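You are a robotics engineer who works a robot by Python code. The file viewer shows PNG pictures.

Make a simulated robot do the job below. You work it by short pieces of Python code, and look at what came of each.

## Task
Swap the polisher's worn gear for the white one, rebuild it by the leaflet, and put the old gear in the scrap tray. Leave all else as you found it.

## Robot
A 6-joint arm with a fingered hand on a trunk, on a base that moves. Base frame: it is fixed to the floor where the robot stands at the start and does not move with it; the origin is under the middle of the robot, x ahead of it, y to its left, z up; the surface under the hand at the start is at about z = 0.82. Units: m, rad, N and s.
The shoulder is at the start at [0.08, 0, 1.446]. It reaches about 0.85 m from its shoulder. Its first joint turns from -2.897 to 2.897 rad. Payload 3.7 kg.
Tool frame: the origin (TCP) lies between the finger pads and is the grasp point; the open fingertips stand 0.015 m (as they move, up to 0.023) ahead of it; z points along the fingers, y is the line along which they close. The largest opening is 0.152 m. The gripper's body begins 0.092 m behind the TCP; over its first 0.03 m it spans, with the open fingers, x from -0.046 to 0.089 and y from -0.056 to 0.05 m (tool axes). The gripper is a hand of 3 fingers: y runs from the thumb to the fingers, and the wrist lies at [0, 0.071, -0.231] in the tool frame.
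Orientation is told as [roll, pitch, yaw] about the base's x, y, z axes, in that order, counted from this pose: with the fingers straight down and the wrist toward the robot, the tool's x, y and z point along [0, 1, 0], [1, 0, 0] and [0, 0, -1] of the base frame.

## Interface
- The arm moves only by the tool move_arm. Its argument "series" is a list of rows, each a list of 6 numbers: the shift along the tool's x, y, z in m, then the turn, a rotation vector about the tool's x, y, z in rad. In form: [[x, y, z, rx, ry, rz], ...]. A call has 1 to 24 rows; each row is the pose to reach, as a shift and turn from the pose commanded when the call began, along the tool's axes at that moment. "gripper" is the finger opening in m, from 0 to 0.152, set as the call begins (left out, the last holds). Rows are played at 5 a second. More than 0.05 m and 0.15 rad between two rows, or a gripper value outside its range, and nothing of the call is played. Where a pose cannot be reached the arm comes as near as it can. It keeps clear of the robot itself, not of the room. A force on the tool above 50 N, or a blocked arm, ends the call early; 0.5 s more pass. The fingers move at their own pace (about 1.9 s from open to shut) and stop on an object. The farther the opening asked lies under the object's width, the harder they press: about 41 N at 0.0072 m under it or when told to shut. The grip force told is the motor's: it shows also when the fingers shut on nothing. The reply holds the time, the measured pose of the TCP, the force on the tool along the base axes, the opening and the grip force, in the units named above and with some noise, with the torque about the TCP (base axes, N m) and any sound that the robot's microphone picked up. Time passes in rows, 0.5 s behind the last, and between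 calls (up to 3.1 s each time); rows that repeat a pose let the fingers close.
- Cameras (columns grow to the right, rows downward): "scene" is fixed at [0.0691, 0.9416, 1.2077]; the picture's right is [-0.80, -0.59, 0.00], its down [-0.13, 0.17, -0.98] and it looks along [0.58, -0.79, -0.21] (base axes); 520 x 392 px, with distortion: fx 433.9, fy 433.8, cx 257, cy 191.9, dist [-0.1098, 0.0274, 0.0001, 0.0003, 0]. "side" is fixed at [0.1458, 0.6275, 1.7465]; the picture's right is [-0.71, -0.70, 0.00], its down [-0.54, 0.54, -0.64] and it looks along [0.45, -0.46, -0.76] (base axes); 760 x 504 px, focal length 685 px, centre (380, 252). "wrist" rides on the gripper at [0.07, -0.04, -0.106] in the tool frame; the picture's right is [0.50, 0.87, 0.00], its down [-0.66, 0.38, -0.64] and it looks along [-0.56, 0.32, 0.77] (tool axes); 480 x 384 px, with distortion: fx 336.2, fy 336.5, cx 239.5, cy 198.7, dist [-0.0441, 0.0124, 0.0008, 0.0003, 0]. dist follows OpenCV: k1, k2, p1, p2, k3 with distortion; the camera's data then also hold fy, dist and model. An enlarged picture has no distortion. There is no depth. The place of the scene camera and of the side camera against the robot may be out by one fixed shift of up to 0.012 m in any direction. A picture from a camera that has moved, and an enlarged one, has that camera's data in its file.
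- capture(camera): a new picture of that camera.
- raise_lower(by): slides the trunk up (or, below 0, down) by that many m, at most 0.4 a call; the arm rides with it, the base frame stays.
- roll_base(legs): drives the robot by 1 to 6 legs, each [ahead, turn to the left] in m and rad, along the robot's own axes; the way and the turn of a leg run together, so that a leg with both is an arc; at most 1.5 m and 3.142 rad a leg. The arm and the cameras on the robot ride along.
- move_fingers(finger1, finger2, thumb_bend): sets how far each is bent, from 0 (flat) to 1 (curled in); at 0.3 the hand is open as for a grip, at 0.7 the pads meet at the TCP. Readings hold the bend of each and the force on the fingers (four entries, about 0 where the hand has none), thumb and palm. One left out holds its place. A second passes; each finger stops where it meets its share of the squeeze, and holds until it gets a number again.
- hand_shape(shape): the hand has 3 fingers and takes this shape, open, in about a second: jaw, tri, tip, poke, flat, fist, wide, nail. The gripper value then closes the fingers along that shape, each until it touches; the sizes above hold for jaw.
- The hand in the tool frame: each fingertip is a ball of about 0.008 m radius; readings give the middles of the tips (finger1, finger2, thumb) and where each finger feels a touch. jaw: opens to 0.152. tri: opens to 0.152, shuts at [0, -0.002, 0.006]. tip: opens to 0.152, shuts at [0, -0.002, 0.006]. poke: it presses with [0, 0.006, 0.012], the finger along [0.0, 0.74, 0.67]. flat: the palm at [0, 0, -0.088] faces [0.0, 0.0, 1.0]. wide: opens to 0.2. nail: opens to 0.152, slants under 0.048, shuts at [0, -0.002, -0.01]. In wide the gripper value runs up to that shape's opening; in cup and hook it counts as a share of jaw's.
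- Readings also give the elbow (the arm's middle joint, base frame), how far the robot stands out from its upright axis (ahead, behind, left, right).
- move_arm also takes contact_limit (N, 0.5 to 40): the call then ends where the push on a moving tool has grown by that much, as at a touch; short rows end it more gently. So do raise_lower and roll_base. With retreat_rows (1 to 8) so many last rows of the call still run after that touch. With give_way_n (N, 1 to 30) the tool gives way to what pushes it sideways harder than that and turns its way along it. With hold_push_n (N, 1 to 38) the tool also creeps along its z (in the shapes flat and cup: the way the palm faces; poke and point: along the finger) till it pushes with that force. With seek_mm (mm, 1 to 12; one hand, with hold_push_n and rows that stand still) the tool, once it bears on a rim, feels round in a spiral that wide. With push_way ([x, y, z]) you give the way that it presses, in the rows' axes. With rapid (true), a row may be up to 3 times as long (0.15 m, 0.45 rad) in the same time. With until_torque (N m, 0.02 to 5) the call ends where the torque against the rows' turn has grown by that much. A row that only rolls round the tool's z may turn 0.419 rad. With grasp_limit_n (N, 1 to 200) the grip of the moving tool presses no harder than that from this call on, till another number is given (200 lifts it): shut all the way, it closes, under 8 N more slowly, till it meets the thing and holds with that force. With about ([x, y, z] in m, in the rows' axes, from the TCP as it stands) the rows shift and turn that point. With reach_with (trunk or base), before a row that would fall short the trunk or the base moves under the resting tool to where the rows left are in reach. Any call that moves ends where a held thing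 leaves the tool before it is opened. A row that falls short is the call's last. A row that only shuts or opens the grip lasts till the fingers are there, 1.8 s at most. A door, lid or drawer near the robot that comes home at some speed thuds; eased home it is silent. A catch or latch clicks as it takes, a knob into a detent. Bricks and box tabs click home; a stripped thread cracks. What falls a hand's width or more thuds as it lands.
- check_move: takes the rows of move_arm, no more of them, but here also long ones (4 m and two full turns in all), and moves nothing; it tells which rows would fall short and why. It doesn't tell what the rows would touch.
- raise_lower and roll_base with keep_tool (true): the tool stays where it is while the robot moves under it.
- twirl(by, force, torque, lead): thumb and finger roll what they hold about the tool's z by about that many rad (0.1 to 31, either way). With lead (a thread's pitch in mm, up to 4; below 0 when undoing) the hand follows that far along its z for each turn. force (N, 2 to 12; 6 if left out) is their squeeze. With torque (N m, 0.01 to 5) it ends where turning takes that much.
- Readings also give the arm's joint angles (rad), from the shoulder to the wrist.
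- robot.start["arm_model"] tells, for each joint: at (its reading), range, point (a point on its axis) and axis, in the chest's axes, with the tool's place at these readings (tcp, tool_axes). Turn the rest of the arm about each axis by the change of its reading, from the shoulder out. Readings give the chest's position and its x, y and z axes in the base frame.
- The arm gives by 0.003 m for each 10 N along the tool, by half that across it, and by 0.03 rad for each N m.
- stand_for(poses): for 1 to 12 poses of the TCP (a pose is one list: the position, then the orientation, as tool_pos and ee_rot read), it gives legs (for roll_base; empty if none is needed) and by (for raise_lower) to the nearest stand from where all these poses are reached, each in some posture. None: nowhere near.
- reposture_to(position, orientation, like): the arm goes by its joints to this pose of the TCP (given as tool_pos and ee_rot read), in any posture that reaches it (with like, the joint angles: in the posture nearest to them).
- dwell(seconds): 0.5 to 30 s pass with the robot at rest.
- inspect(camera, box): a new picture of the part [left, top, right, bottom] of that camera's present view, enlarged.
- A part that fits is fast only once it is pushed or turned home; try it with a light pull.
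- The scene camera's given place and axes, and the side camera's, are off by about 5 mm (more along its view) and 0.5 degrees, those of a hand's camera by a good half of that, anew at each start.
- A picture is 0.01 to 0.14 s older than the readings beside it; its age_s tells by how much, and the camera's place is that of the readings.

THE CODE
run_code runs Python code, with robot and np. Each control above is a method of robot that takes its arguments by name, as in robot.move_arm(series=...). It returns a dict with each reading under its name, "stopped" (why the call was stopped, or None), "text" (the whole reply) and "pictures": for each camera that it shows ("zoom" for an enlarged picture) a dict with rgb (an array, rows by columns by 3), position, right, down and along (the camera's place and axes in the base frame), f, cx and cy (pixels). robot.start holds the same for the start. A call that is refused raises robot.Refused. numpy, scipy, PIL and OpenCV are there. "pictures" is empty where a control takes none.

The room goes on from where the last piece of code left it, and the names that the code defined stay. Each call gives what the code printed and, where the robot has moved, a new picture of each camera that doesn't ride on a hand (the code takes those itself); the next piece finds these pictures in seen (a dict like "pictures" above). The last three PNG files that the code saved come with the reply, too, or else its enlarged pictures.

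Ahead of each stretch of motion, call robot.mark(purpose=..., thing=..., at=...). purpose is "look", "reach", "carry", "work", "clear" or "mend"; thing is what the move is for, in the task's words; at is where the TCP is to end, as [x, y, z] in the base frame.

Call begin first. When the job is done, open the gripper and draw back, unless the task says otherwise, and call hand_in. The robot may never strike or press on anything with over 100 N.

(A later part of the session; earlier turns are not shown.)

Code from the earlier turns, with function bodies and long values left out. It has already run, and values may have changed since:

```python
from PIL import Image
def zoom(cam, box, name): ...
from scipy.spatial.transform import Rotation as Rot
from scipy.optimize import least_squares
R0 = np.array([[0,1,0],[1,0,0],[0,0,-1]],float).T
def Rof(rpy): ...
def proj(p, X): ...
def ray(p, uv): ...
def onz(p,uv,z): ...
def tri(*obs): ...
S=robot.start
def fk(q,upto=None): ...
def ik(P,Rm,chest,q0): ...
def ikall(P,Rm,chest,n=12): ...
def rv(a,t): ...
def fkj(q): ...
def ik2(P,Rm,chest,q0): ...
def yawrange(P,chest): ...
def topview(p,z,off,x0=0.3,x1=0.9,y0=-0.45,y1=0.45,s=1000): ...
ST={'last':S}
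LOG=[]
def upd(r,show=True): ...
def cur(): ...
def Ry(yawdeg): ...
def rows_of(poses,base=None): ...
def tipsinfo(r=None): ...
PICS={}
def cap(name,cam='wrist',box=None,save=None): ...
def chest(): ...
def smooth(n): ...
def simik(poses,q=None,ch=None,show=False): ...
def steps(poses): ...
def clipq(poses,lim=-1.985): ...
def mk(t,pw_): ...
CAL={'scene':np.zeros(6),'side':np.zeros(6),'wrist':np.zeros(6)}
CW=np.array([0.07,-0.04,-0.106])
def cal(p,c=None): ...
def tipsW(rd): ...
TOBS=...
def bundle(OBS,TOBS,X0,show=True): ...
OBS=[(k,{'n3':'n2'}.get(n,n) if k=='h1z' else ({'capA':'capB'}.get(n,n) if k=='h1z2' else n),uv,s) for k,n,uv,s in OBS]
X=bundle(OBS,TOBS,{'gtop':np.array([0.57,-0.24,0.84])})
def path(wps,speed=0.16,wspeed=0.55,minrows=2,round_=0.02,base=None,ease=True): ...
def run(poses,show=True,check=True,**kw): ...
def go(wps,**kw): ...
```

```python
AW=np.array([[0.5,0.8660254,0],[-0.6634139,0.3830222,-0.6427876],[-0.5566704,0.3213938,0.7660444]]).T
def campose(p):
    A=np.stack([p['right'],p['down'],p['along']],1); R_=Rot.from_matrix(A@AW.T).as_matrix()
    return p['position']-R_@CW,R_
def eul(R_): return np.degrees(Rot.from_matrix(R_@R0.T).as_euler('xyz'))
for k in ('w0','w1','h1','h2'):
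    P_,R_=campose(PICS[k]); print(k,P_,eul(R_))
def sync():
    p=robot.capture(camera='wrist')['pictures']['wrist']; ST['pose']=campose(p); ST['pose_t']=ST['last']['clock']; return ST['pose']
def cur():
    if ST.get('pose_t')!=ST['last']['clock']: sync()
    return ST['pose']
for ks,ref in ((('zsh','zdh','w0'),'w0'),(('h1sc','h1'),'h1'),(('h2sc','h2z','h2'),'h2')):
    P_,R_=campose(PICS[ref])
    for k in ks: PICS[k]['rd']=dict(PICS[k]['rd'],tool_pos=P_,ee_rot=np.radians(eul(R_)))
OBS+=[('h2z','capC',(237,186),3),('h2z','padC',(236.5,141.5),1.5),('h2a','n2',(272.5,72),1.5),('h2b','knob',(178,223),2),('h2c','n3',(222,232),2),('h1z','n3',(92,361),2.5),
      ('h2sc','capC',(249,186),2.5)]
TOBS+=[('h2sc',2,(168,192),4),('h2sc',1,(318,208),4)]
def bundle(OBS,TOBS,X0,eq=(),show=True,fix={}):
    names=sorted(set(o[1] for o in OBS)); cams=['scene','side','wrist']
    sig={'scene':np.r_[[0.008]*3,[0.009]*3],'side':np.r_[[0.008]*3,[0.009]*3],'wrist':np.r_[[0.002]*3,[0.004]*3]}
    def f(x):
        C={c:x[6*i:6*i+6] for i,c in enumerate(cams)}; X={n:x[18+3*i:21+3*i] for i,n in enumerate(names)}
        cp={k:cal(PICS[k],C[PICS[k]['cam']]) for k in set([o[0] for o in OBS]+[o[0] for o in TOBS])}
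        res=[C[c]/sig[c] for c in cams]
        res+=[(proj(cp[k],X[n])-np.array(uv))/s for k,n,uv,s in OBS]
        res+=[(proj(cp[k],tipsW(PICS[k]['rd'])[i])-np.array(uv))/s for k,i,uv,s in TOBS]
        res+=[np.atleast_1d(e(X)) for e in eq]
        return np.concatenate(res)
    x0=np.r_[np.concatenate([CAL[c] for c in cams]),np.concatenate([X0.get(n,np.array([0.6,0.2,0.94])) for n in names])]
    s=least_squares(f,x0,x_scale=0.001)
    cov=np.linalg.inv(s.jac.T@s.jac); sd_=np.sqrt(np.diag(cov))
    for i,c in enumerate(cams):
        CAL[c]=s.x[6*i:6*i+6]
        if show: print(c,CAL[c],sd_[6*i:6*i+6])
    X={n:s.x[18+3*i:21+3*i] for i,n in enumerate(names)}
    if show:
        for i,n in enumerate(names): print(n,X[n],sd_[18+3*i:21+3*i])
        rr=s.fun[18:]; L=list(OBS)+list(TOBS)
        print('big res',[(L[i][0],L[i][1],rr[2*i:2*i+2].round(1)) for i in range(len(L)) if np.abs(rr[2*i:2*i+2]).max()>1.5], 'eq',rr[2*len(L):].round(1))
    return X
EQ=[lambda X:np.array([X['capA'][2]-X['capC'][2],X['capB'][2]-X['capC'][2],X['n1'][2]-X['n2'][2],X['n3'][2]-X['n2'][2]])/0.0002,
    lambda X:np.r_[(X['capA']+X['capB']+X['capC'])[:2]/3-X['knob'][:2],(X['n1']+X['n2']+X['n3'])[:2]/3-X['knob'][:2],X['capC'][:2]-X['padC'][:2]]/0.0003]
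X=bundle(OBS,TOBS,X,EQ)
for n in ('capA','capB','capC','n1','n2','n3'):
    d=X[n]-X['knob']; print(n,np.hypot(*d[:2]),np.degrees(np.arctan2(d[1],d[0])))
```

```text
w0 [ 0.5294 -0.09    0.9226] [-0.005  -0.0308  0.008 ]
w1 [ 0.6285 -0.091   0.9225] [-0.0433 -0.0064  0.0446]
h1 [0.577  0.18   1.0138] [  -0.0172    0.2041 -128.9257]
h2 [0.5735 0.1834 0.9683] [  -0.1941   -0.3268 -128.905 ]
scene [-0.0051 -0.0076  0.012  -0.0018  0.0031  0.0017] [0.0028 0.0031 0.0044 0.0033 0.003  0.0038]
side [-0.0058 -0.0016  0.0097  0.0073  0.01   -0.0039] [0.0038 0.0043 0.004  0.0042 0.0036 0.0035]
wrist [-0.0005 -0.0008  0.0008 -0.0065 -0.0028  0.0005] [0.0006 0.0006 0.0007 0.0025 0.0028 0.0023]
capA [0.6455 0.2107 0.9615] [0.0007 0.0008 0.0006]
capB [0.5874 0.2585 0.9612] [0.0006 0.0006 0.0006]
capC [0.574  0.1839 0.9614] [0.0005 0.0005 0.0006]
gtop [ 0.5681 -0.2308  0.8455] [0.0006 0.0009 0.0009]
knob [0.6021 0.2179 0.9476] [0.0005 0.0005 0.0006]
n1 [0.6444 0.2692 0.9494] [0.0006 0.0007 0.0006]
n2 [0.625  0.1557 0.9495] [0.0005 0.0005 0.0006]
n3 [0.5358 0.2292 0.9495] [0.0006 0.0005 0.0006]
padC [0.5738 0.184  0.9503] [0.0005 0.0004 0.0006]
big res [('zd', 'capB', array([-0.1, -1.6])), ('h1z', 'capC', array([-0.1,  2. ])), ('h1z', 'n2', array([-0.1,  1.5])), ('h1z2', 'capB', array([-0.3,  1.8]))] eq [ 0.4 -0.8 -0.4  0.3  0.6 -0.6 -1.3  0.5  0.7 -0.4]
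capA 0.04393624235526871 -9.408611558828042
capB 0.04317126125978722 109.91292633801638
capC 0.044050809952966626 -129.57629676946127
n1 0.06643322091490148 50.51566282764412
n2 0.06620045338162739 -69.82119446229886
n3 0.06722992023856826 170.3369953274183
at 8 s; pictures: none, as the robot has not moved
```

```python
P,R=cur()
poses=[(np.array([0.5741,0.184,z]),Ry(-129)) for z in np.arange(0.9670,0.9619,-0.001)]
r=run(poses,contact_limit=2.0)
print(cur()[0],eul(cur()[1]),tipsinfo()); print(r['text'])
```

```text
t 10.3 stop stopped in row 6: the force on the tool changed by as much as was asked; the commanded pose now lies on the row's line, as far along as the tool got pos [0.5741 0.1857 0.9644] rot [   0.1    0.2 -128.9] F [0.1, -0.3, 0.0] T [0.02, 0.03, 0.01] w 0.0311 gf 0.1 ff [0.2, 0.2, 0.0] {}
    ["stopped in row 6: the force on the tool changed by as much as was asked; the commanded pose now lies on the row's line, as far along as the tool got"]
[0.5738 0.1852 0.9647] [  -0.112     0.1797 -128.8545] (array([-0.0007,  0.0002]), np.float64(0.024286328526329632), array([0.0064, 0.006 , 0.0067]), array([0.5735, 0.186 , 0.958 ]))
clock: 10.3
tool_pos: [0.5741, 0.1857, 0.9644]
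ee_rot: [0.001, 0.003, -2.249]
contact_force: [0.1, -0.3, 0.0]
wrist_torque: [0.02, 0.03, 0.01]
grip_width: 0.0311
gripper_force: 0.1
shape: jaw
bend: [0.62, 0.62, 0.62]
finger forces: [0.2, 0.2, 0.0, 0.0, 0.0, 0.1]
fingertips: [[0.0208, 0.0114, 0.0064], [-0.0217, 0.0124, 0.006], [0.0005, -0.0241, 0.0067]]
joint angles: [-0.354, 0.248, 0.0, 1.728, 0.346, -1.36, 2.639]
elbow: [0.2887, 0.0422, 1.1257]
joints allow a turn about the tool's z of: [0.175, -1.222]
trunk travel left (down, up): [-0.807, 0.033]
robot x, y, heading: [0.0984, -0.0009, 0.001]
stands out: [0.583, 0.268, 0.304, 0.304]
chest position: [0.1003, -0.0003, 1.4461]
chest axes: [[1.0, 0.0, -0.0001], [0.0, 1.0, -0.0001], [0.0001, 0.0001, 1.0]]
stopped in row 6: the force on the tool changed by as much as was asked; the commanded pose now lies on the row's line, as far along as the tool got
at 10 s; pictures: scene, side
```

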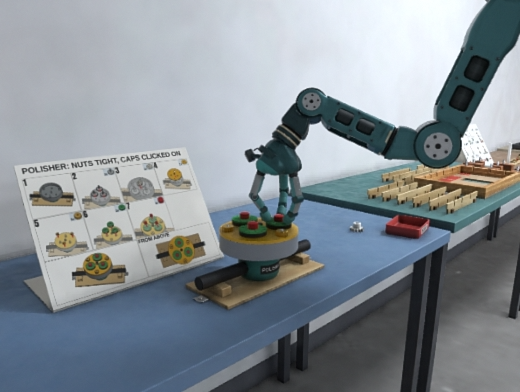

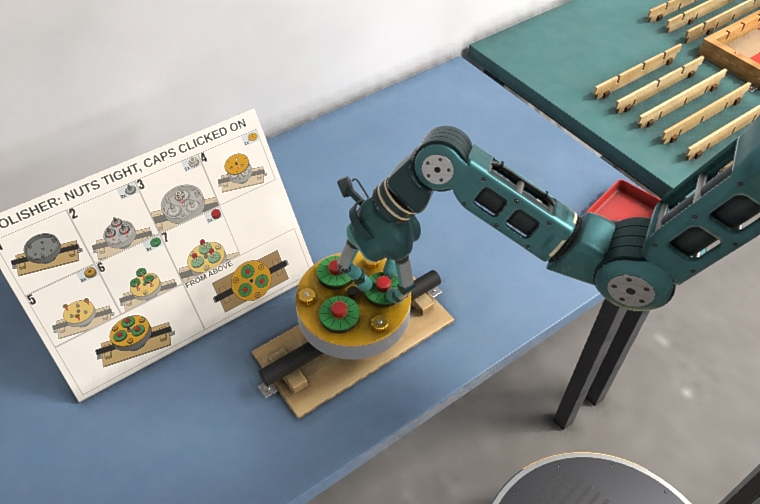

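```python
ST['cmd']=(np.array([0.5739,0.1847,0.9645]),Ry(-128.95))
def run(poses,show=True,check=True,fine=False,alpha=0.25,**kw):
    base=cur() if fine else ST['cmd']
    rows=rows_of(poses,base)
    if check:
        c=robot.check_move(series=rows)['text']
        if 'would fall short' in c: print('NOT MOVED',c); raise RuntimeError('short')
    r=robot.move_arm(series=rows,**kw); upd(r,False)
    Pa,Ra=cur(); Pc,Rc=ST['cmd']
    def ab(row): return Pc+Rc@np.array(row[:3]), Rc@Rot.from_rotvec(row[3:]).as_matrix()
    Pp,Rp=ab(rows[-1]); Fm=np.linalg.norm(r['contact_force'])
    if r['stopped'] or any(k in kw for k in('hold_push_n','give_way_n')):
        Pp,Rp=Pa-np.array(r['contact_force'])*np.array([0.00015,0.00015,0.0003])*(Fm>2.5),Ra
    elif Fm<2.5:
        Pp=Pp+alpha*(Pa-Pp); Rp=Rot.from_rotvec(alpha*Rot.from_matrix(Ra@Rp.T).as_rotvec()).as_matrix()@Rp
    ST['cmd']=(Pp,Rp)
    if show: rep(r)
    return r
def rep(r):
    Pa,Ra=cur()
    print('t',r['clock'],'pos',Pa,'rot',eul(Ra).round(1),'F',r['contact_force'],'T',r['wrist_torque'],'w',r['grip_width'],'gf',r['gripper_force'],'ff',r['finger forces'][:3],'h',r['chest position'][2])
    ex=[l for l in r['text'].split('\n') if not l.startswith(('clock','tool_pos','ee_rot','contact_force','wrist_torque','grip_width','gripper_force','shape','bend','finger forces','fingertips','joint','elbow','trunk','robot x','stands','chest'))]
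    if ex: print('   ',ex)
def go(wps,**kw):
    pk={k:kw.pop(k) for k in ('speed','wspeed','minrows','round_','ease') if k in kw}
    return run(path(wps,base=(cur() if kw.get('fine') else ST['cmd']),**pk),**kw)
def tipsinfo(r=None):
    r=r or ST['last']; T=np.array(r['fingertips'])
    A=np.c_[2*T[:,:2],np.ones(3)]; s=np.linalg.solve(A,(T[:,:2]**2).sum(1)); c=s[:2]; rad=np.sqrt(s[2]+c@c)
    Pa,Ra=cur(); W=Pa+Ra@np.r_[c,T[:,2].mean()]
    return c,round(rad,4),T[:,2],W
tg=np.array([0.574,0.184,0.9651])
r=run([(tg,Ry(-129))]*4,gripper=0.0,grasp_limit_n=30)
print(tipsinfo()); cap('g1z',box=[160,110,320,238],save='a.png')
```

```text
t 12.2 pos [0.5738 0.1845 0.965 ] rot [  -0.2    0.2 -128.9] F [1.1, 0.0, 0.0] T [-0.01, -0.01, 0.0] w 0.0182 gf 29.8 ff [25.9, 28.0, 0.0] h 1.4462
    ['mean force: [-0.05, -0.03, 0.4]', 'touch: [[0.0079, 0.0049, 0.005], [-0.0106, 0.0064, 0.0058], [-0.001, -0.0107, 0.0052]]']
(array([-0.0021,  0.001 ]), np.float64(0.0158), array([0.0043, 0.0055, 0.0049]), array([0.5715, 0.185 , 0.9601]))
at 12 s; pictures: scene, side, a.png
```

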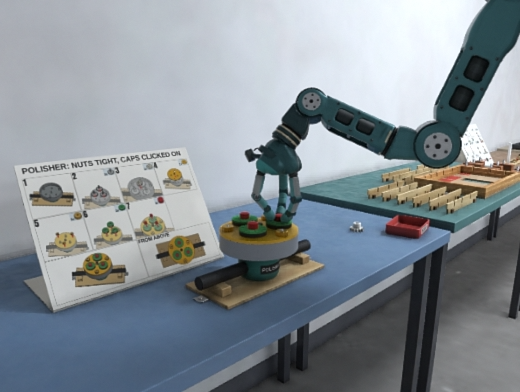

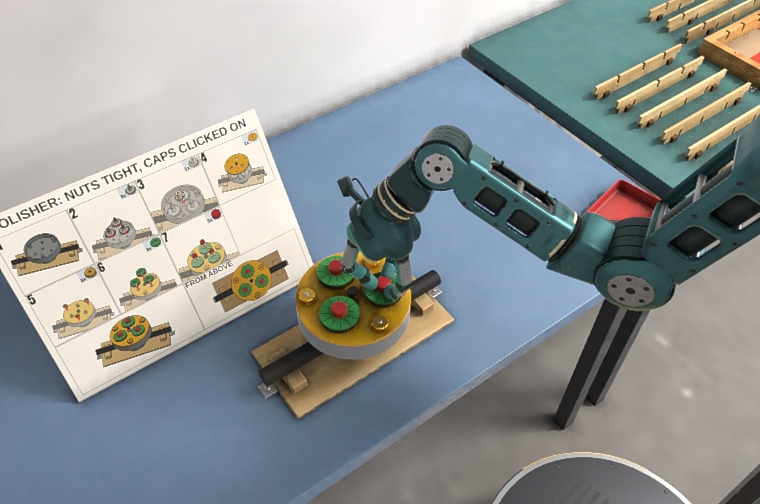

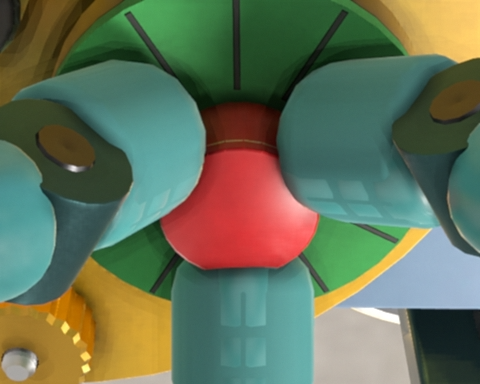

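```python
print(ST['last']['finger forces'])
GR={}
GR['capC']=dict(pose=cur(),tips=tipsinfo(),touch=ST['last'].get('touch'))
robot.mark(purpose='work',thing='first red cap',at=[0.574,0.184,0.99])
poses=[(tg+[0,0,dz],Ry(-129)) for dz in (0.001,0.003,0.0055,0.008,0.012,0.018,0.025)]
r=run(poses)
print(tipsinfo()); cap('g2z',box=[160,70,320,198],save='a.png'); cap('g2sc','scene',box=[245,180,315,233],save='b.png')
```

```text
[25.9, 28.0, 0.0, 0.0, 27.9, 0.1]
t 14.8 pos [0.5736 0.1853 0.9892] rot [  -0.1    0.2 -128.9] F [-0.2, 0.8, 0.0] T [0.04, -0.02, 0.02] w 0.0184 gf 30.6 ff [26.4, 28.6, 0.0] h 1.4462
    ['touch: [[0.0086, 0.0048, 0.0046], [-0.0106, 0.0062, 0.0037], [-0.0008, -0.0112, 0.0044]]', 'heard: pop']
(array([-0.0014,  0.0006]), np.float64(0.0152), array([0.0055, 0.0061, 0.0049]), array([0.5722, 0.1858, 0.9837]))
at 15 s; pictures: scene, side, a.png, b.png
```

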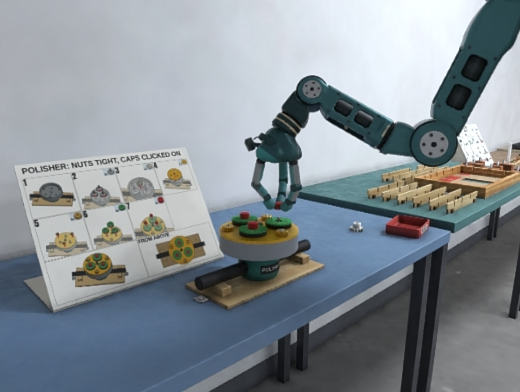

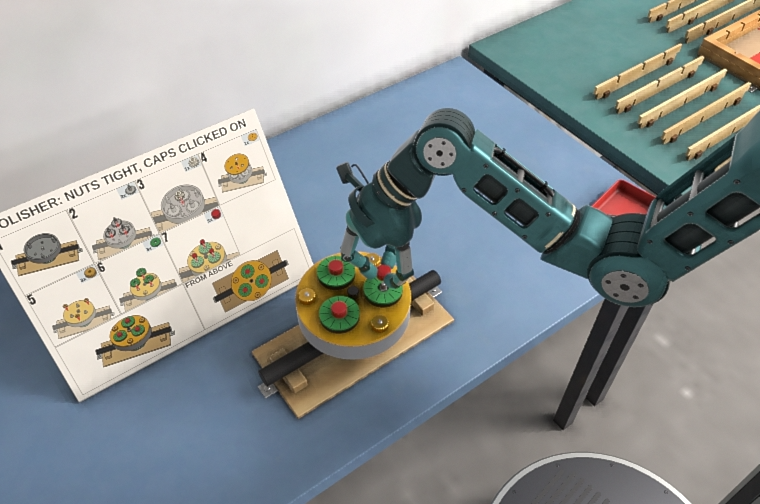

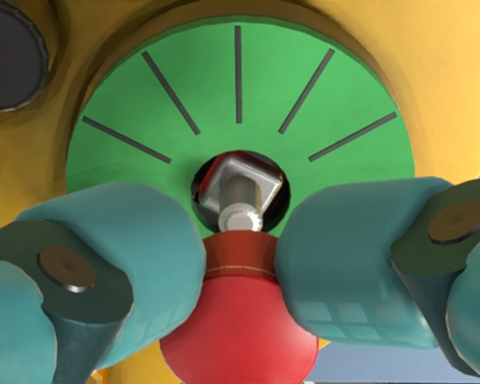

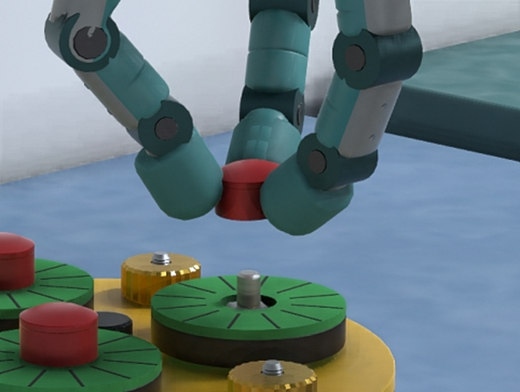

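```python
cap('g2zz',box=[215,112,265,152],save='c.png')
PARK={'capC':(0.465,0.025),'capB':(0.458,-0.03),'capA':(0.451,-0.085)}
x,y=PARK['capC']
robot.mark(purpose='carry',thing='first red cap',at=[x,y,0.835])
r=go([((0.50,0.06,0.995),-129),((x,y,0.92),-129),((x,y,0.846),-129)],round_=0.05,speed=0.17)
cap('pk1',save='a.png'); cap('pk1sc','scene',box=[320,215,420,290],save='b.png')
```

```text
t 17.5 pos [0.4646 0.0244 0.8453] rot [  -0.1    0.  -129.4] F [1.2, 0.1, -0.3] T [-0.02, 0.0, 0.05] w 0.0184 gf 30.4 ff [25.9, 29.9, 0.0] h 1.4462
    ['touch: [[0.0085, 0.0055, 0.0047], [-0.0095, 0.0062, 0.0032], [-0.0008, -0.0103, 0.005]]']
at 18 s; pictures: scene, side, c.png, a.png, b.png
```

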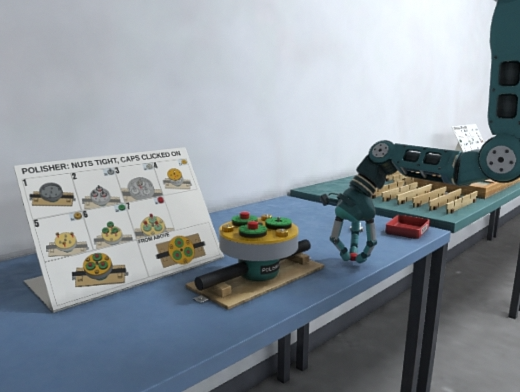

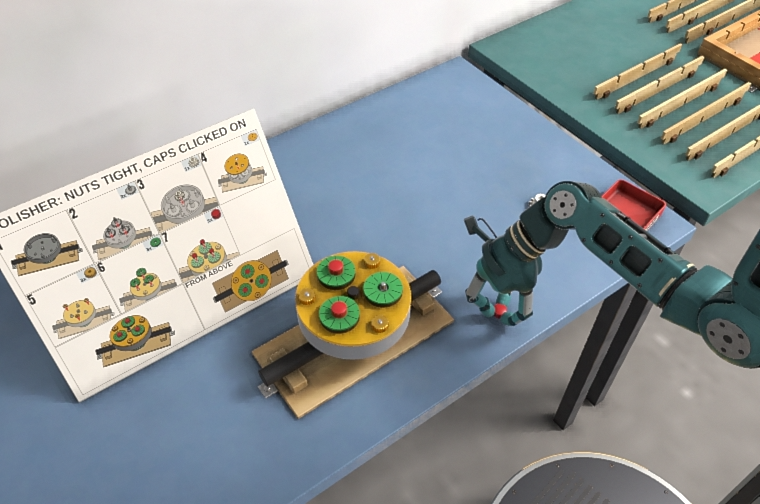

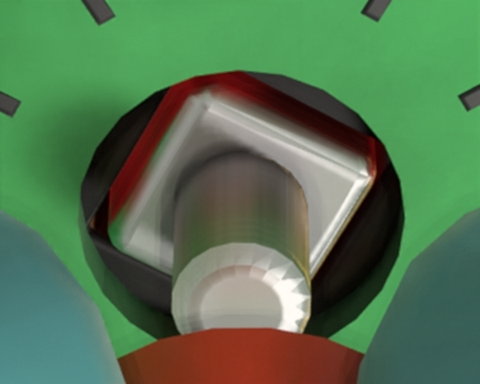

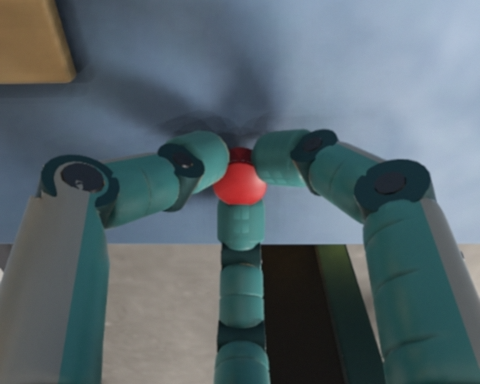

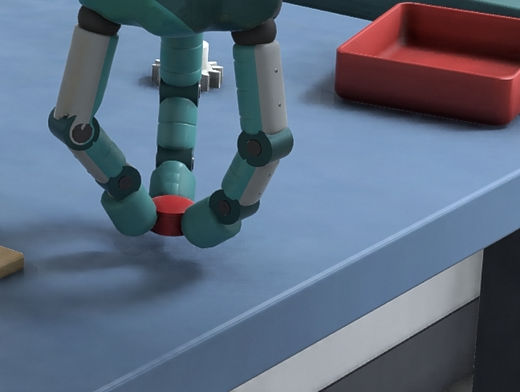

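```python
def touch(x,y,yaw,z0,z1,step=0.002,lim=2.5,**kw):
    R_=yaw if isinstance(yaw,np.ndarray) else Ry(yaw)
    poses=[(np.array([x,y,z]),R_) for z in np.arange(z0,z1-1e-6,-step)][:24]
    return run(poses,contact_limit=lim,**kw)
r=touch(x,y,-129,0.843,0.826)
print(tipsinfo())
```

```text
t 19.4 pos [0.4655 0.0255 0.8347] rot [  -0.1   -0.  -129.3] F [0.7, 0.2, 0.8] T [-0.02, -0.01, 0.01] w 0.0184 gf 30.2 ff [25.8, 31.4, 0.0] h 1.4461
    ['touch: [[0.0081, 0.0053, 0.0041], [-0.0092, 0.0062, 0.0037], [-0.0011, -0.01, 0.0037]]', "stopped in row 7: the force on the tool changed by as much as was asked; the commanded pose now lies on the row's line, as far along as the tool got"]
(array([-0.0008,  0.0003]), np.float64(0.0149), array([0.0055, 0.0051, 0.0049]), array([0.4647, 0.0258, 0.8295]))
at 19 s; pictures: scene, side
```

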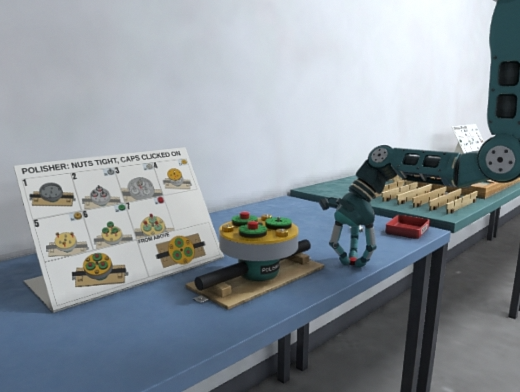

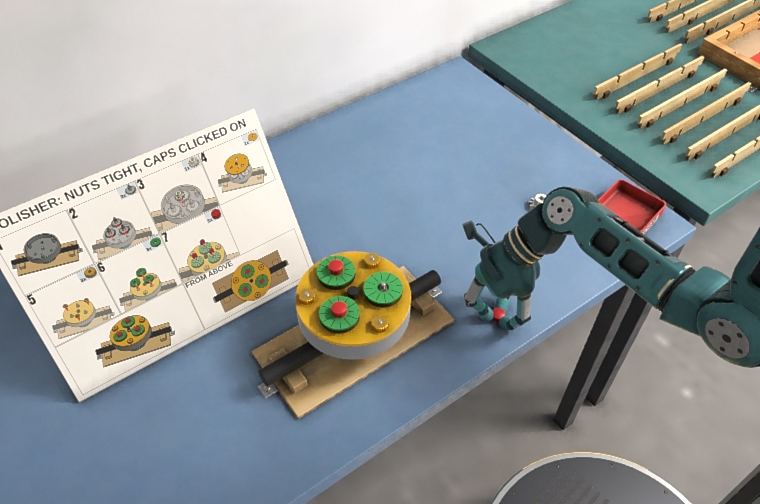

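```python
PLACED={'capC':(cur(),tipsinfo())}
def hold(n): return [ST['cmd']]*n
def leave_and_go(wps,gripper,nhold=2,**kw):
    pk={k:kw.pop(k) for k in ('speed','wspeed','round_') if k in kw}
    ps=path(wps,base=ST['cmd'],**pk)
    assert len(ps)+nhold<=24,len(ps)
    return run(hold(nhold)+ps,gripper=gripper,**kw)
b=X['capB']
robot.mark(purpose='reach',thing='second red cap',at=[b[0],b[1],0.965])
r=leave_and_go([((x,y,0.91),-129),((0.50,0.08,1.0),-129),((b[0],b[1],1.0),-129),((b[0],b[1],0.970),-129)],0.032,round_=[0.04,0.05,0.02],speed=0.18)
cap('b1',save='a.png'); p=cap('b1z',box=[160,110,320,238],save='b.png')
print(proj(cal(p),b))
```

```text
t 23.9 pos [0.5843 0.259  0.9703] rot [   0.1    0.  -128.9] F [-0.8, 0.3, -1.0] T [-0.01, -0.01, -0.02] w 0.0319 gf 0.1 ff [0.1, 0.0, 0.1] h 1.4462
[242.3572 158.577 ]
at 24 s; pictures: scene, side, a.png, b.png
```

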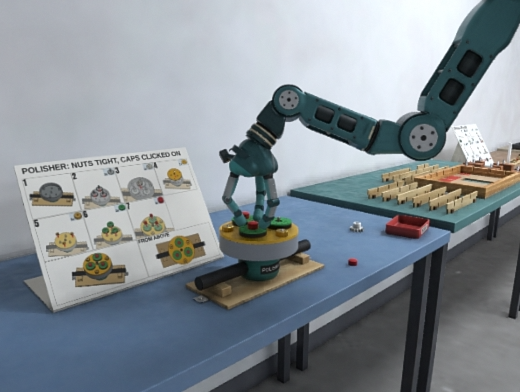

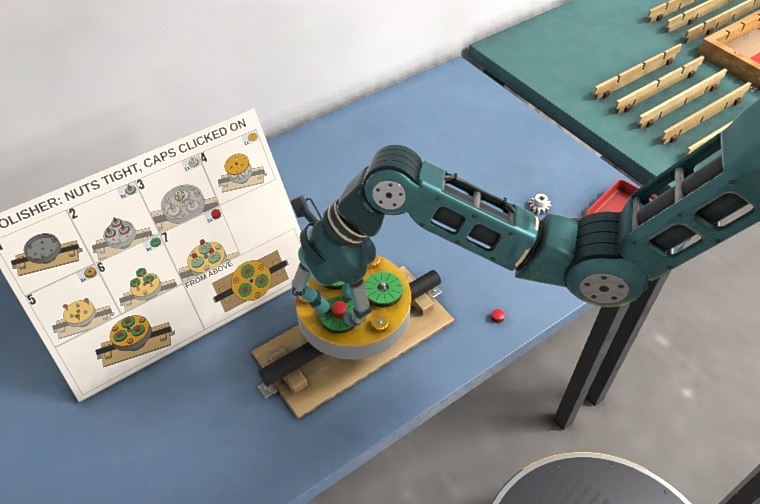

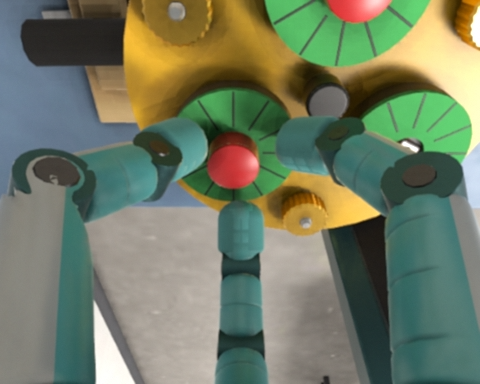

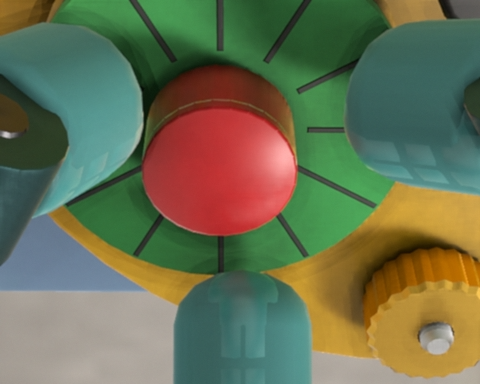

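```python
for n in ('n1','n3','knob','capB','capA','padC'): print(n,proj(cal(PICS['b1']),X[n]),proj(cal(PICS['b1z']),X[n]))
print(ST['last']['tool_pos'],ST['last']['ee_rot'],ST['cmd'][0])
p_,R_,_=fkj(np.array(ST['last']['joint angles'])); print(p_+chest(),eul(R_))
for i in range(2):
    p=cap('b1r'); print(campose(p)[0],eul(campose(p)[1]),p['age_s'])
print(ST['last']['text'])
```

```text
n1 [183.0901   7.3582] [  67.4669 -313.345 ]
n3 [311.1384 223.7879] [452.6297 341.0861]
knob [335.0833 100.4213] [525.7281 -29.0532]
capB [240.7932 162.6207] [242.3572 158.577 ]
capA [373.3101 -22.517 ] [ 647.0764 -409.4876]
padC [412.4138 152.5889] [760.3569 126.9011]
[0.5846, 0.2571, 0.97] [0.002, 0.0, -2.25] [0.5866 0.2586 0.9701]
[0.585  0.2574 0.97  ] [   0.0578    0.0316 -128.932 ]
[0.5843 0.259  0.9703] [   0.0533    0.0433 -128.8594] 0.048
[0.5843 0.259  0.9703] [   0.0533    0.0433 -128.8594] 0.048
clock: 23.9
tool_pos: [0.5846, 0.2571, 0.97]
ee_rot: [0.002, 0.0, -2.25]
contact_force: [-0.8, 0.3, -1.0]
wrist_torque: [-0.01, -0.01, -0.02]
grip_width: 0.0319
gripper_force: 0.1
shape: jaw
bend: [0.61, 0.62, 0.61]
finger forces: [0.1, 0.0, 0.1, 0.0, 0.0, 0.0]
fingertips: [[0.0215, 0.0118, 0.0066], [-0.0207, 0.0117, 0.0061], [-0.0006, -0.0245, 0.0061]]
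joint angles: [-0.513, 0.37, 0.0, 1.562, 0.25, -1.278, 2.772]
elbow: [0.3171, 0.0801, 1.1425]
joints allow a turn about the tool's z of: [0.175, -1.745]
trunk travel left (down, up): [-0.807, 0.033]
robot x, y, heading: [0.0984, -0.0009, 0.001]
stands out: [0.594, 0.268, 0.318, 0.304]
chest position: [0.1001, -0.0005, 1.4462]
chest axes: [[1.0, 0.0, 0.0], [0.0, 1.0, 0.0], [0.0, 0.0, 1.0]]
at 24 s; pictures: none, as the robot has not moved
```

```python
def fused(rd,p):
    Pc,Rc=campose(p); Pr=np.array(rd['tool_pos']); Rr=Rof(rd['ee_rot'])
    ch=np.array(rd['chest position'])
    if rd['clock']>1: ch=np.array([0.0998,-0.0004,1.4462 if abs(ch[2]-1.4462)<0.001 else ch[2]])
    else: ch=np.array([0,0,1.446])
    pf,Rf,_=fkj(np.array(rd['joint angles'])); pf=pf+ch
    return (Pc+Pr+pf)/3, Rot.from_matrix([Rc,Rr,Rf]).mean(weights=[2,1,1]).as_matrix(), np.array([Pc,Pr,pf])
RD={0.0:S}; RD.update({L['clock']:L for L in LOG})
STANCE={}
for k,p in PICS.items():
    if p['cam']=='wrist':
        t=p['rd']['clock']
        if t not in STANCE:
            P_,R_,al=fused(RD[t],p); STANCE[t]=(P_,R_); print(t,P_,eul(R_).round(2),((al-P_)*1000).round(1).tolist())
def repose(p):
    if 'rd' not in p: return
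    P_,R_=STANCE[p['rd']['clock']]; p['pose']=(P_,R_); p['rd']=dict(p['rd'],tool_pos=P_,ee_rot=np.radians(eul(R_)))
    if p['cam']=='wrist':
        p['position']=P_+R_@CW; p['right'],p['down'],p['along']=(R_@AW).T
for k,p in PICS.items():
    try: repose(p)
    except KeyError: print('no stance',k)
def sync():
    p=robot.capture(camera='wrist')['pictures']['wrist']; P_,R_,_=fused(ST['last'],p)
    ST['pose']=(P_,R_); ST['pose_t']=ST['last']['clock']; STANCE[ST['pose_t']]=(P_,R_); return ST['pose']
def cap(name,cam='wrist',box=None,save=None):
    cur()
    if box is None: p=robot.capture(camera=cam)['pictures'][cam]
    else: p=robot.inspect(camera=cam,box=[int(round(b)) for b in box])['pictures']['zoom']
    p=dict(p); p['cam']=cam; p['rd']={k:v for k,v in ST['last'].items() if k not in('pictures','text')}
    repose(p); PICS[name]=p
    if save: Image.fromarray(p['rgb']).save(save)
    return p
sync()
def zoomat(name,Pw,half=30,cam='wrist',save=None):
    base=cap('_tmp',cam); uv=proj(cal(base),np.array(Pw)); H,W=base['rgb'].shape[:2]; hy=half*H/W
    u=np.clip(uv[0],half,W-half); v=np.clip(uv[1],hy,H-hy)
    return cap(name,cam,[u-half,v-hy,u+half,v+hy],save)
zoomat('b1n1',X['n1'],40,save='a.png'); zoomat('b1k',X['knob'],40,save='b.png'); zoomat('b1sd',X['knob'],70,'side',save='c.png')
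```

```text
0.0 [ 0.5294 -0.09    0.9228] [-0.03 -0.02 -0.03] [[-0.1, 0.0, -0.2], [0.5, -0.1, 0.3], [-0.4, 0.0, -0.1]]
1.8 [ 0.6287 -0.0906  0.9231] [-0.05 -0.   -0.01] [[-0.3, -0.4, -0.6], [0.2, 0.2, 0.7], [0.1, 0.2, -0.1]]
7.2 [0.5763 0.1801 1.0143] [   0.03    0.19 -128.91] [[0.7, -0.1, -0.6], [-0.1, 0.0, 0.8], [-0.6, 0.0, -0.2]]
8.5 [0.5737 0.1833 0.9683] [  -0.15   -0.27 -128.9 ] [[-0.1, 0.1, -0.1], [-0.1, -0.1, -0.2], [0.2, -0.0, 0.3]]
12.2 [0.5744 0.1841 0.9649] [  -0.05    0.23 -128.88] [[-0.6, 0.4, 0.1], [0.5, -0.4, -0.5], [0.0, 0.0, 0.4]]
14.8 [0.5745 0.1842 0.9893] [  -0.03    0.23 -128.88] [[-0.9, 1.1, -0.1], [0.8, -0.4, 0.0], [0.1, -0.7, 0.1]]
17.5 [0.465  0.0241 0.8452] [  -0.09    0.05 -129.37] [[-0.4, 0.3, 0.1], [0.6, 0.4, -0.5], [-0.2, -0.7, 0.4]]
23.9 [0.5845 0.2579 0.9701] [   0.07    0.03 -128.89] [[-0.2, 1.1, 0.2], [0.1, -0.8, -0.1], [0.1, -0.4, -0.1]]
at 24 s; pictures: a.png, b.png, c.png
```

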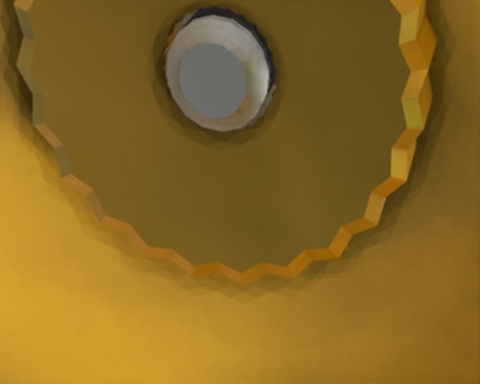

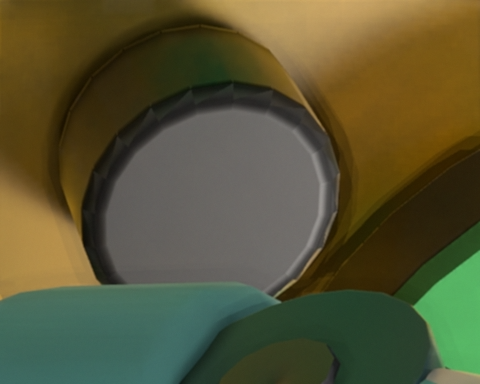

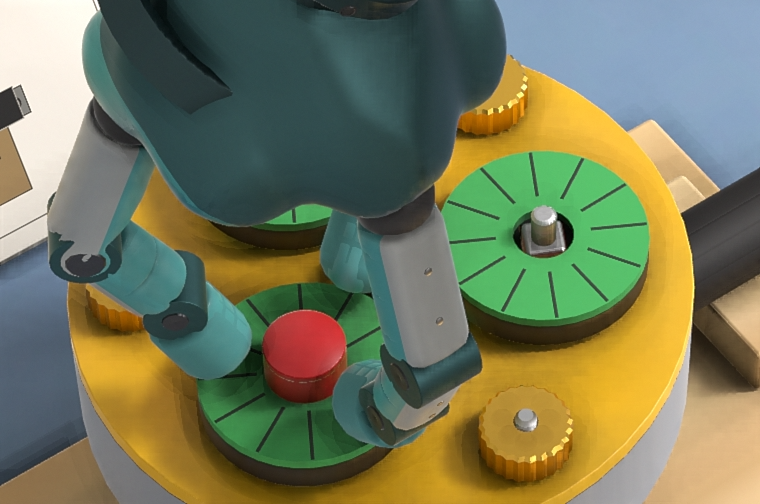

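```python
OBS+=[('b1n1','n1',(213,80),2),('b1k','knob',(212,204),3),('b1z','n3',(436,343),1.5),('b1z','capB',(220,172),3),('b1z','padB',(220.3,130),1.5),
      ('b1sd','pinC',(544,213),1.5),('b1sd','n3',(526,416),1.5),('b1sd','padC',(544,236),2),('b1sd','capB',(304,343),2.5),('g2zz','pinC',(241,312),3),('g2z','padC',(240.5,193),2.5),('g2sc','pinC',(249,272),1.5),('g2sc','n2',(161,254),1.5),('g2sc','n3',(274,363),1.5)]
DS={}
def cal(p,c=None,ds=None):
    c=CAL[p['cam']] if c is None else c
    A=np.stack([p['right'],p['down'],p['along']],1)
    A2=A@Rot.from_rotvec(c[3:]).as_matrix()
    q=dict(p); q['position']=p['position']+A@c[:3]; q['right'],q['down'],q['along']=A2.T
    if ds is not None: q['position']=q['position']+ds
    return q
def bundle(OBS,TOBS,X0,eq=(),show=True):
    names=sorted(set(o[1] for o in OBS)); cams=['scene','side','wrist']
    used=set([o[0] for o in OBS]+[o[0] for o in TOBS])
    sts=sorted(set(PICS[k]['rd']['clock'] for k in used if PICS[k]['cam']=='wrist')|set(PICS[o[0]]['rd']['clock'] for o in TOBS))
    sig={'scene':np.r_[[0.008]*3,[0.009]*3],'side':np.r_[[0.008]*3,[0.009]*3],'wrist':np.r_[[0.002]*3,[0.004]*3]}
    n0=18+3*len(names)
    def f(x):
        C={c:x[6*i:6*i+6] for i,c in enumerate(cams)}; X={n:x[18+3*i:21+3*i] for i,n in enumerate(names)}
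        D={t:x[n0+3*i:n0+3*i+3] for i,t in enumerate(sts)}
        cp={k:cal(PICS[k],C[PICS[k]['cam']],D[PICS[k]['rd']['clock']] if PICS[k]['cam']=='wrist' else None) for k in used}
        res=[C[c]/sig[c] for c in cams]
        res+=[(proj(cp[k],X[n])-np.array(uv))/s for k,n,uv,s in OBS]
        res+=[(proj(cp[k],tipsW(PICS[k]['rd'])[i]+D[PICS[k]['rd']['clock']])-np.array(uv))/s for k,i,uv,s in TOBS]
        res+=[np.atleast_1d(e(X)) for e in eq]+[x[n0:]/0.0006]
        return np.concatenate(res)
    x0=np.r_[np.concatenate([CAL[c] for c in cams]),np.concatenate([X0.get(n,np.array([0.6,0.2,0.94])) for n in names]),np.zeros(3*len(sts))]
    s=least_squares(f,x0,x_scale=0.001)
    cov=np.linalg.inv(s.jac.T@s.jac); sd_=np.sqrt(np.diag(cov))
    for i,c in enumerate(cams):
        CAL[c]=s.x[6*i:6*i+6]
        if show: print(c,CAL[c],sd_[6*i:6*i+6])
    X={n:s.x[18+3*i:21+3*i] for i,n in enumerate(names)}
    for i,t in enumerate(sts): DS[t]=s.x[n0+3*i:n0+3*i+3]
    if show:
        for i,n in enumerate(names): print(n,X[n],sd_[18+3*i:21+3*i])
        rr=s.fun[18:]; L=list(OBS)+list(TOBS)
        print('big res',[(L[i][0],L[i][1],rr[2*i:2*i+2].round(1)) for i in range(len(L)) if np.abs(rr[2*i:2*i+2]).max()>1.5])
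        print({t:(DS[t]*1000).round(1).tolist() for t in sts})
    return X
EQ+=[lambda X:np.r_[X['capB'][:2]-X['padB'][:2],X['pinC'][:2]-X['padC'][:2],X['padB'][2]-X['padC'][2],X['padC'][2]-0.9503]/0.0003]
X=bundle(OBS,TOBS,X,EQ)
def toolpt(k,uv,zt):
    p=cal(PICS[k]); P_,R_=p['pose']; o=R_.T@(p['position']-P_); d=R_.T@ray(p,uv); return o+d*(zt-o[2])/d[2]
print('held cap',toolpt('g1z',(240,213),0.9649-X['capC'][2]),toolpt('g2z',(240,336),0.9649-X['capC'][2]))
print('capB rel',onz(cal(PICS['b1z']),(220.3,130),X['padB'][2])-cur()[0])
```

```text
scene [-0.0033 -0.0072  0.007  -0.0012  0.0008  0.0014] [0.0027 0.0028 0.0041 0.003  0.0028 0.0035]
side [-0.003  -0.0021  0.0046  0.0063  0.0069 -0.0051] [0.0037 0.0041 0.0038 0.0039 0.0035 0.0034]
wrist [-0.0011  0.0007 -0.0004  0.0013  0.0009 -0.0004] [0.0007 0.0006 0.0007 0.0031 0.0032 0.0028]
capA [0.6456 0.2115 0.9617] [0.0008 0.0008 0.0005]
capB [0.5863 0.2601 0.9615] [0.0006 0.0006 0.0004]
capC [0.5736 0.1844 0.9616] [0.0005 0.0005 0.0004]
gtop [ 0.5682 -0.2305  0.8455] [0.0008 0.0017 0.0015]
knob [0.6019 0.2187 0.9473] [0.0006 0.0005 0.0005]
n1 [0.6439 0.2708 0.9493] [0.0006 0.0007 0.0004]
n2 [0.6251 0.1559 0.9493] [0.0006 0.0006 0.0004]
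n3 [0.5354 0.2297 0.9493] [0.0006 0.0006 0.0004]
padB [0.5861 0.2602 0.9504] [0.0006 0.0006 0.0004]
padC [0.5734 0.1845 0.9502] [0.0005 0.0005 0.0003]
pinC [0.5733 0.1846 0.9593] [0.0005 0.0005 0.0005]
big res [('h1z2', 'capB', array([-0.4,  2.2])), ('zd', 'padC', array([ 0.2, -1.7])), ('h1sc', 1, array([-0.9, -1.6]))]
{0.0: [-0.1, -0.0, 0.3], 1.8: [0.1, 0.2, -0.2], 7.2: [-0.1, 0.5, 0.4], 8.5: [-0.2, 0.3, -0.4], 14.8: [-0.2, -0.2, 0.0], 23.9: [0.3, -0.7, 0.2]}
held cap [-0.0022  0.0008  0.0033] [-0.0026  0.0011  0.0033]
capB rel [ 0.0012  0.0032 -0.0197]
at 24 s; pictures: none, as the robot has not moved
```

```python
GC=np.array([-0.0008,0.0003,0])
def nudge(d,n=2,dyaw=0,**kw):
    Pa,Ra=cur(); d=np.array(d,float)
    poses=[(Pa+d*s,Rot.from_rotvec([0,0,np.radians(dyaw)*s]).as_matrix()@Ra) for s in smooth(n)]
    return run(poses,fine=True,**kw)
def rel(dzs,**kw):
    Pc,Rc=ST['cmd']; return run([(Pc+np.array([0,0,dz]),Rc) for dz in dzs],**kw)
def touchc(r=None):
    r=r or ST['last']; T=np.array(r['touch'])
    if len(T)!=3: return T
    A=np.c_[2*T[:,:2],np.ones(3)]; s=np.linalg.solve(A,(T[:,:2]**2).sum(1)); c=s[:2]
    return c,round(np.sqrt(s[2]+c@c),4),T[:,2]
d=onz(cal(PICS['b1z']),(220.3,130),X['padB'][2])-cur()[0]-cur()[1]@GC; d[2]=0.9652-cur()[0][2]
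r=nudge(d)
r=run(hold(3),gripper=0.0)
print(tipsinfo(),touchc()); cap('b2z',box=[160,110,320,238],save='a.png')
GR['capB']=dict(pose=cur(),tips=tipsinfo(),touch=ST['last'].get('touch'))
robot.mark(purpose='work',thing='second red cap',at=[b[0],b[1],0.99])
r=rel((0.001,0.003,0.0055,0.008,0.013,0.02,0.028))
cap('b3z',box=[160,70,320,198],save='b.png'); cap('b3zz',box=[205,100,275,156],save='c.png')
```

```text
t 24.6 pos [0.5873 0.261  0.965 ] rot [   0.     0.  -128.9] F [-0.3, 0.0, 0.0] T [0.0, -0.03, 0.0] w 0.0319 gf 0.2 ff [0.1, 0.0, 0.0] h 1.4462
t 26.2 pos [0.5867 0.2607 0.9651] rot [  -0.    -0.  -128.9] F [0.0, -0.2, 0.1] T [-0.02, -0.02, 0.01] w 0.0168 gf 21.2 ff [19.5, 20.2, 0.1] h 1.4461
    ['mean force: [0.03, -0.13, -0.01]', 'touch: [[0.0076, 0.0068, 0.0066], [-0.0114, 0.0062, 0.0058], [-0.0005, -0.0102, 0.0046]]']
(array([-0.002 ,  0.0012]), np.float64(0.016), array([0.0055, 0.0061, 0.0045]), array([0.5844, 0.261 , 0.9597])) (array([-0.0017,  0.0008]), np.float64(0.0111), array([0.0066, 0.0058, 0.0046]))
t 28.1 pos [0.5874 0.2611 0.9948] rot [   0.1    0.2 -128.9] F [0.5, -0.8, -0.7] T [-0.03, 0.03, -0.04] w 0.0169 gf 20.8 ff [27.2, 28.5, 0.0] h 1.4462
    ['touch: [[0.0082, 0.0052, 0.0062], [-0.011, 0.0073, 0.0057], [0.0001, -0.01, 0.0054]]', 'heard: pop']
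at 28 s; pictures: scene, side, a.png, b.png, c.png
```

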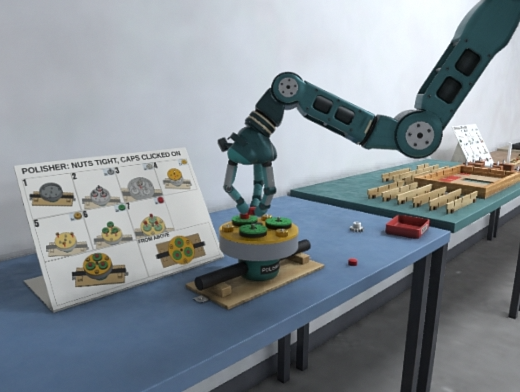

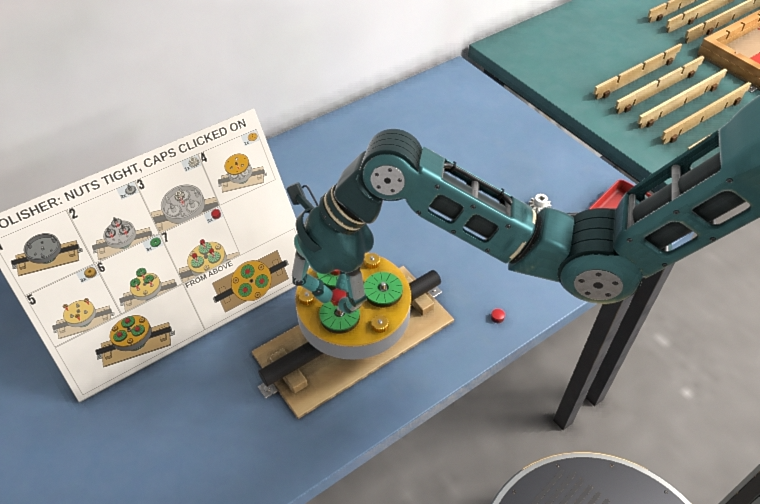

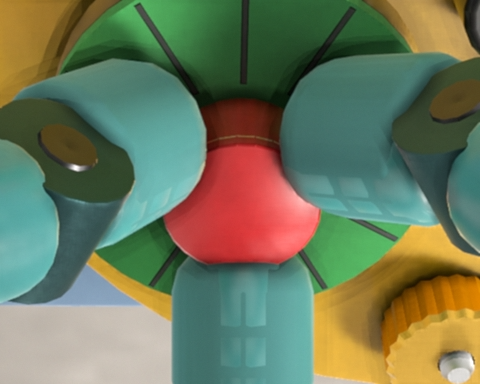

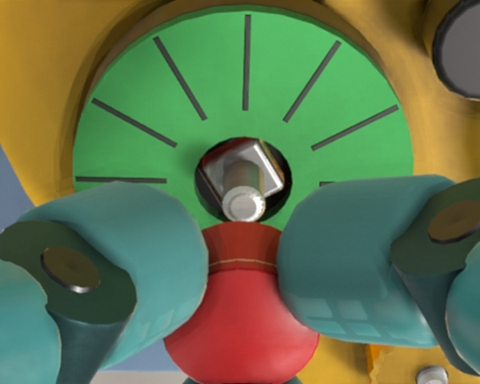

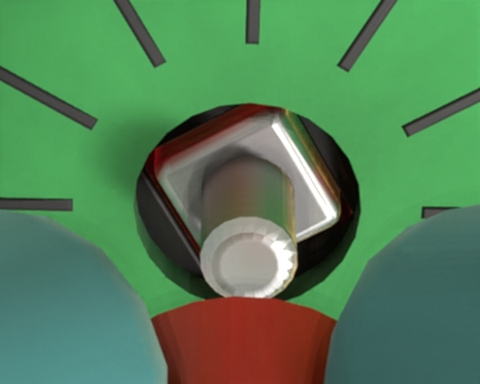

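```python
OBS+=[('b3zz','pinB',(247,264),2)]
x,y=PARK['capB']
robot.mark(purpose='carry',thing='second red cap',at=[x,y,0.835])
r=go([((0.49,0.05,1.0),-129),((x,y,0.92),-129),((x,y,0.840),-129)],round_=0.05,speed=0.18)
r=touch(x,y,-129,0.838,0.829,step=0.0015)
PLACED['capB']=(cur(),tipsinfo())
a=X['capA']+[0.001,-0.0004,0]
robot.mark(purpose='reach',thing='third red cap',at=[a[0],a[1],0.965])
r=leave_and_go([((x,y,0.91),-129),((0.53,0.07,1.0),-129),((a[0],a[1],1.0),-129),((a[0],a[1],0.970),-129)],0.032,round_=[0.04,0.05,0.02],speed=0.18)
cap('a1',save='a.png'); p=cap('a1z',box=[160,110,320,238],save='b.png')
print(proj(cal(p),X['capA']),proj(cal(p),np.r_[X['capA'][:2],0.9503]))
```

```text
t 31.6 pos [ 0.4588 -0.031   0.8402] rot [   0.1    0.2 -128.9] F [0.6, 0.1, 1.2] T [0.0, 0.01, 0.03] w 0.0178 gf 20.5 ff [20.1, 22.6, 0.1] h 1.4462
    ['touch: [[0.0083, 0.0048, 0.0057], [-0.0116, 0.0065, 0.0062], [0.0004, -0.0106, 0.0042]]']
t 33.0 pos [ 0.4596 -0.0301  0.8355] rot [   0.1    0.1 -128.9] F [0.9, -0.4, 0.6] T [-0.03, 0.01, -0.02] w 0.0178 gf 23.7 ff [21.5, 25.0, 0.0] h 1.4462
    ['touch: [[0.0077, 0.0045, 0.0064], [-0.0109, 0.0062, 0.0058], [-0.0006, -0.0101, 0.0051]]', "stopped in row 5: the force on the tool changed by as much as was asked; the commanded pose now lies on the row's line, as far along as the tool got"]
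t 37.7 pos [0.6453 0.2114 0.9692] rot [   0.1   -0.2 -128.9] F [0.6, -0.4, 1.0] T [0.02, 0.0, -0.06] w 0.0326 gf 0.1 ff [0.1, 0.0, 0.0] h 1.4462
[242.165 179.425] [241.6123 135.0259]
at 38 s; pictures: scene, side, a.png, b.png
```

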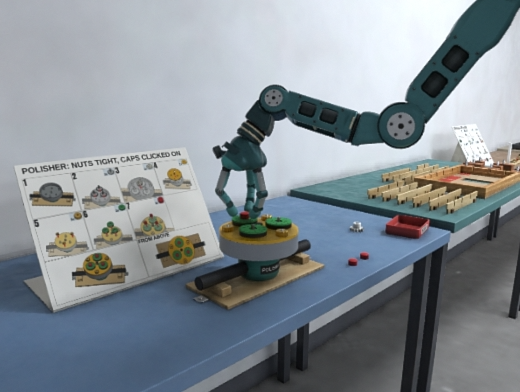

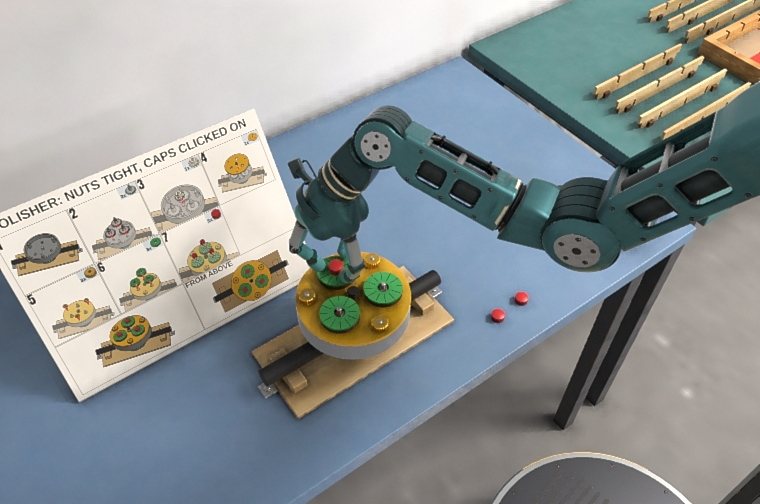

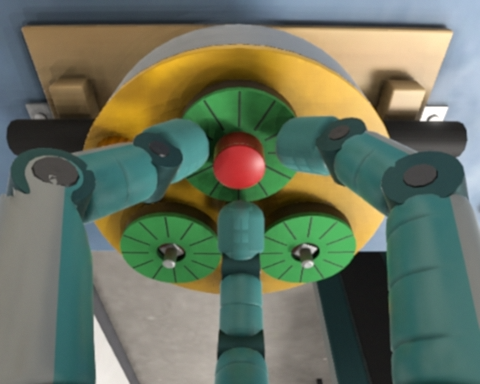

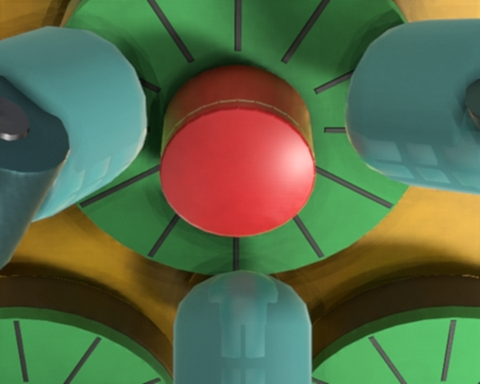

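```python
OBS+=[('a1z','capA',(237.5,173),3),('a1z','padA',(237.3,130),1.5)]
zoomat('a1B',np.r_[X['padB'][:2],0.955],30,save='a.png'); zoomat('a1C',X['pinC'],30,save='b.png')
d=onz(cal(PICS['a1z']),(237.3,130),X['padB'][2])-cur()[0]-cur()[1]@GC; d[2]=0.9652-cur()[0][2]; print(d)
r=nudge(d)
r=run(hold(3),gripper=0.0)
print(tipsinfo(),touchc())
GR['capA']=dict(pose=cur(),tips=tipsinfo(),touch=ST['last'].get('touch'))
robot.mark(purpose='work',thing='third red cap',at=[a[0],a[1],0.99])
r=rel((0.001,0.003,0.0055,0.008,0.013,0.02,0.028))
cap('a3zz',box=[205,100,275,156],save='c.png'); cap('a3');cap('a3z',box=[160,70,320,198])
```

```text
[ 0.0021  0.0003 -0.004 ]
t 38.4 pos [0.6476 0.2116 0.9659] rot [   0.1   -0.2 -128.9] F [-0.3, -0.6, -0.3] T [0.0, -0.01, 0.04] w 0.0326 gf 0.0 ff [0.0, 0.0, 0.0] h 1.4462
t 40.6 pos [0.6477 0.2117 0.9658] rot [   0.1   -0.2 -128.9] F [0.4, 0.3, 0.3] T [-0.03, 0.0, 0.02] w 0.0169 gf 19.9 ff [18.8, 20.0, 0.1] h 1.4461
    ['mean force: [-0.31, 0.0, 0.06]', 'touch: [[0.0091, 0.0048, 0.0063], [-0.0103, 0.0061, 0.0062], [0.0004, -0.0106, 0.0058]]']
(array([-0.0014,  0.0001]), np.float64(0.0161), array([0.0055, 0.0063, 0.0059]), array([0.6465, 0.2125, 0.9599])) (array([-0.0009,  0.0003]), np.float64(0.011), array([0.0063, 0.0062, 0.0058]))
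t 43.2 pos [0.6481 0.2114 0.9941] rot [   0.1   -0.2 -128.9] F [-0.1, 0.0, 0.5] T [-0.01, 0.0, 0.01] w 0.0168 gf 21.3 ff [20.2, 22.0, 0.0] h 1.4462
    ['touch: [[0.0084, 0.0049, 0.0057], [-0.0109, 0.0061, 0.0064], [-0.0007, -0.0095, 0.0057]]', 'heard: pop']
at 43 s; pictures: scene, side, a.png, b.png, c.png
```

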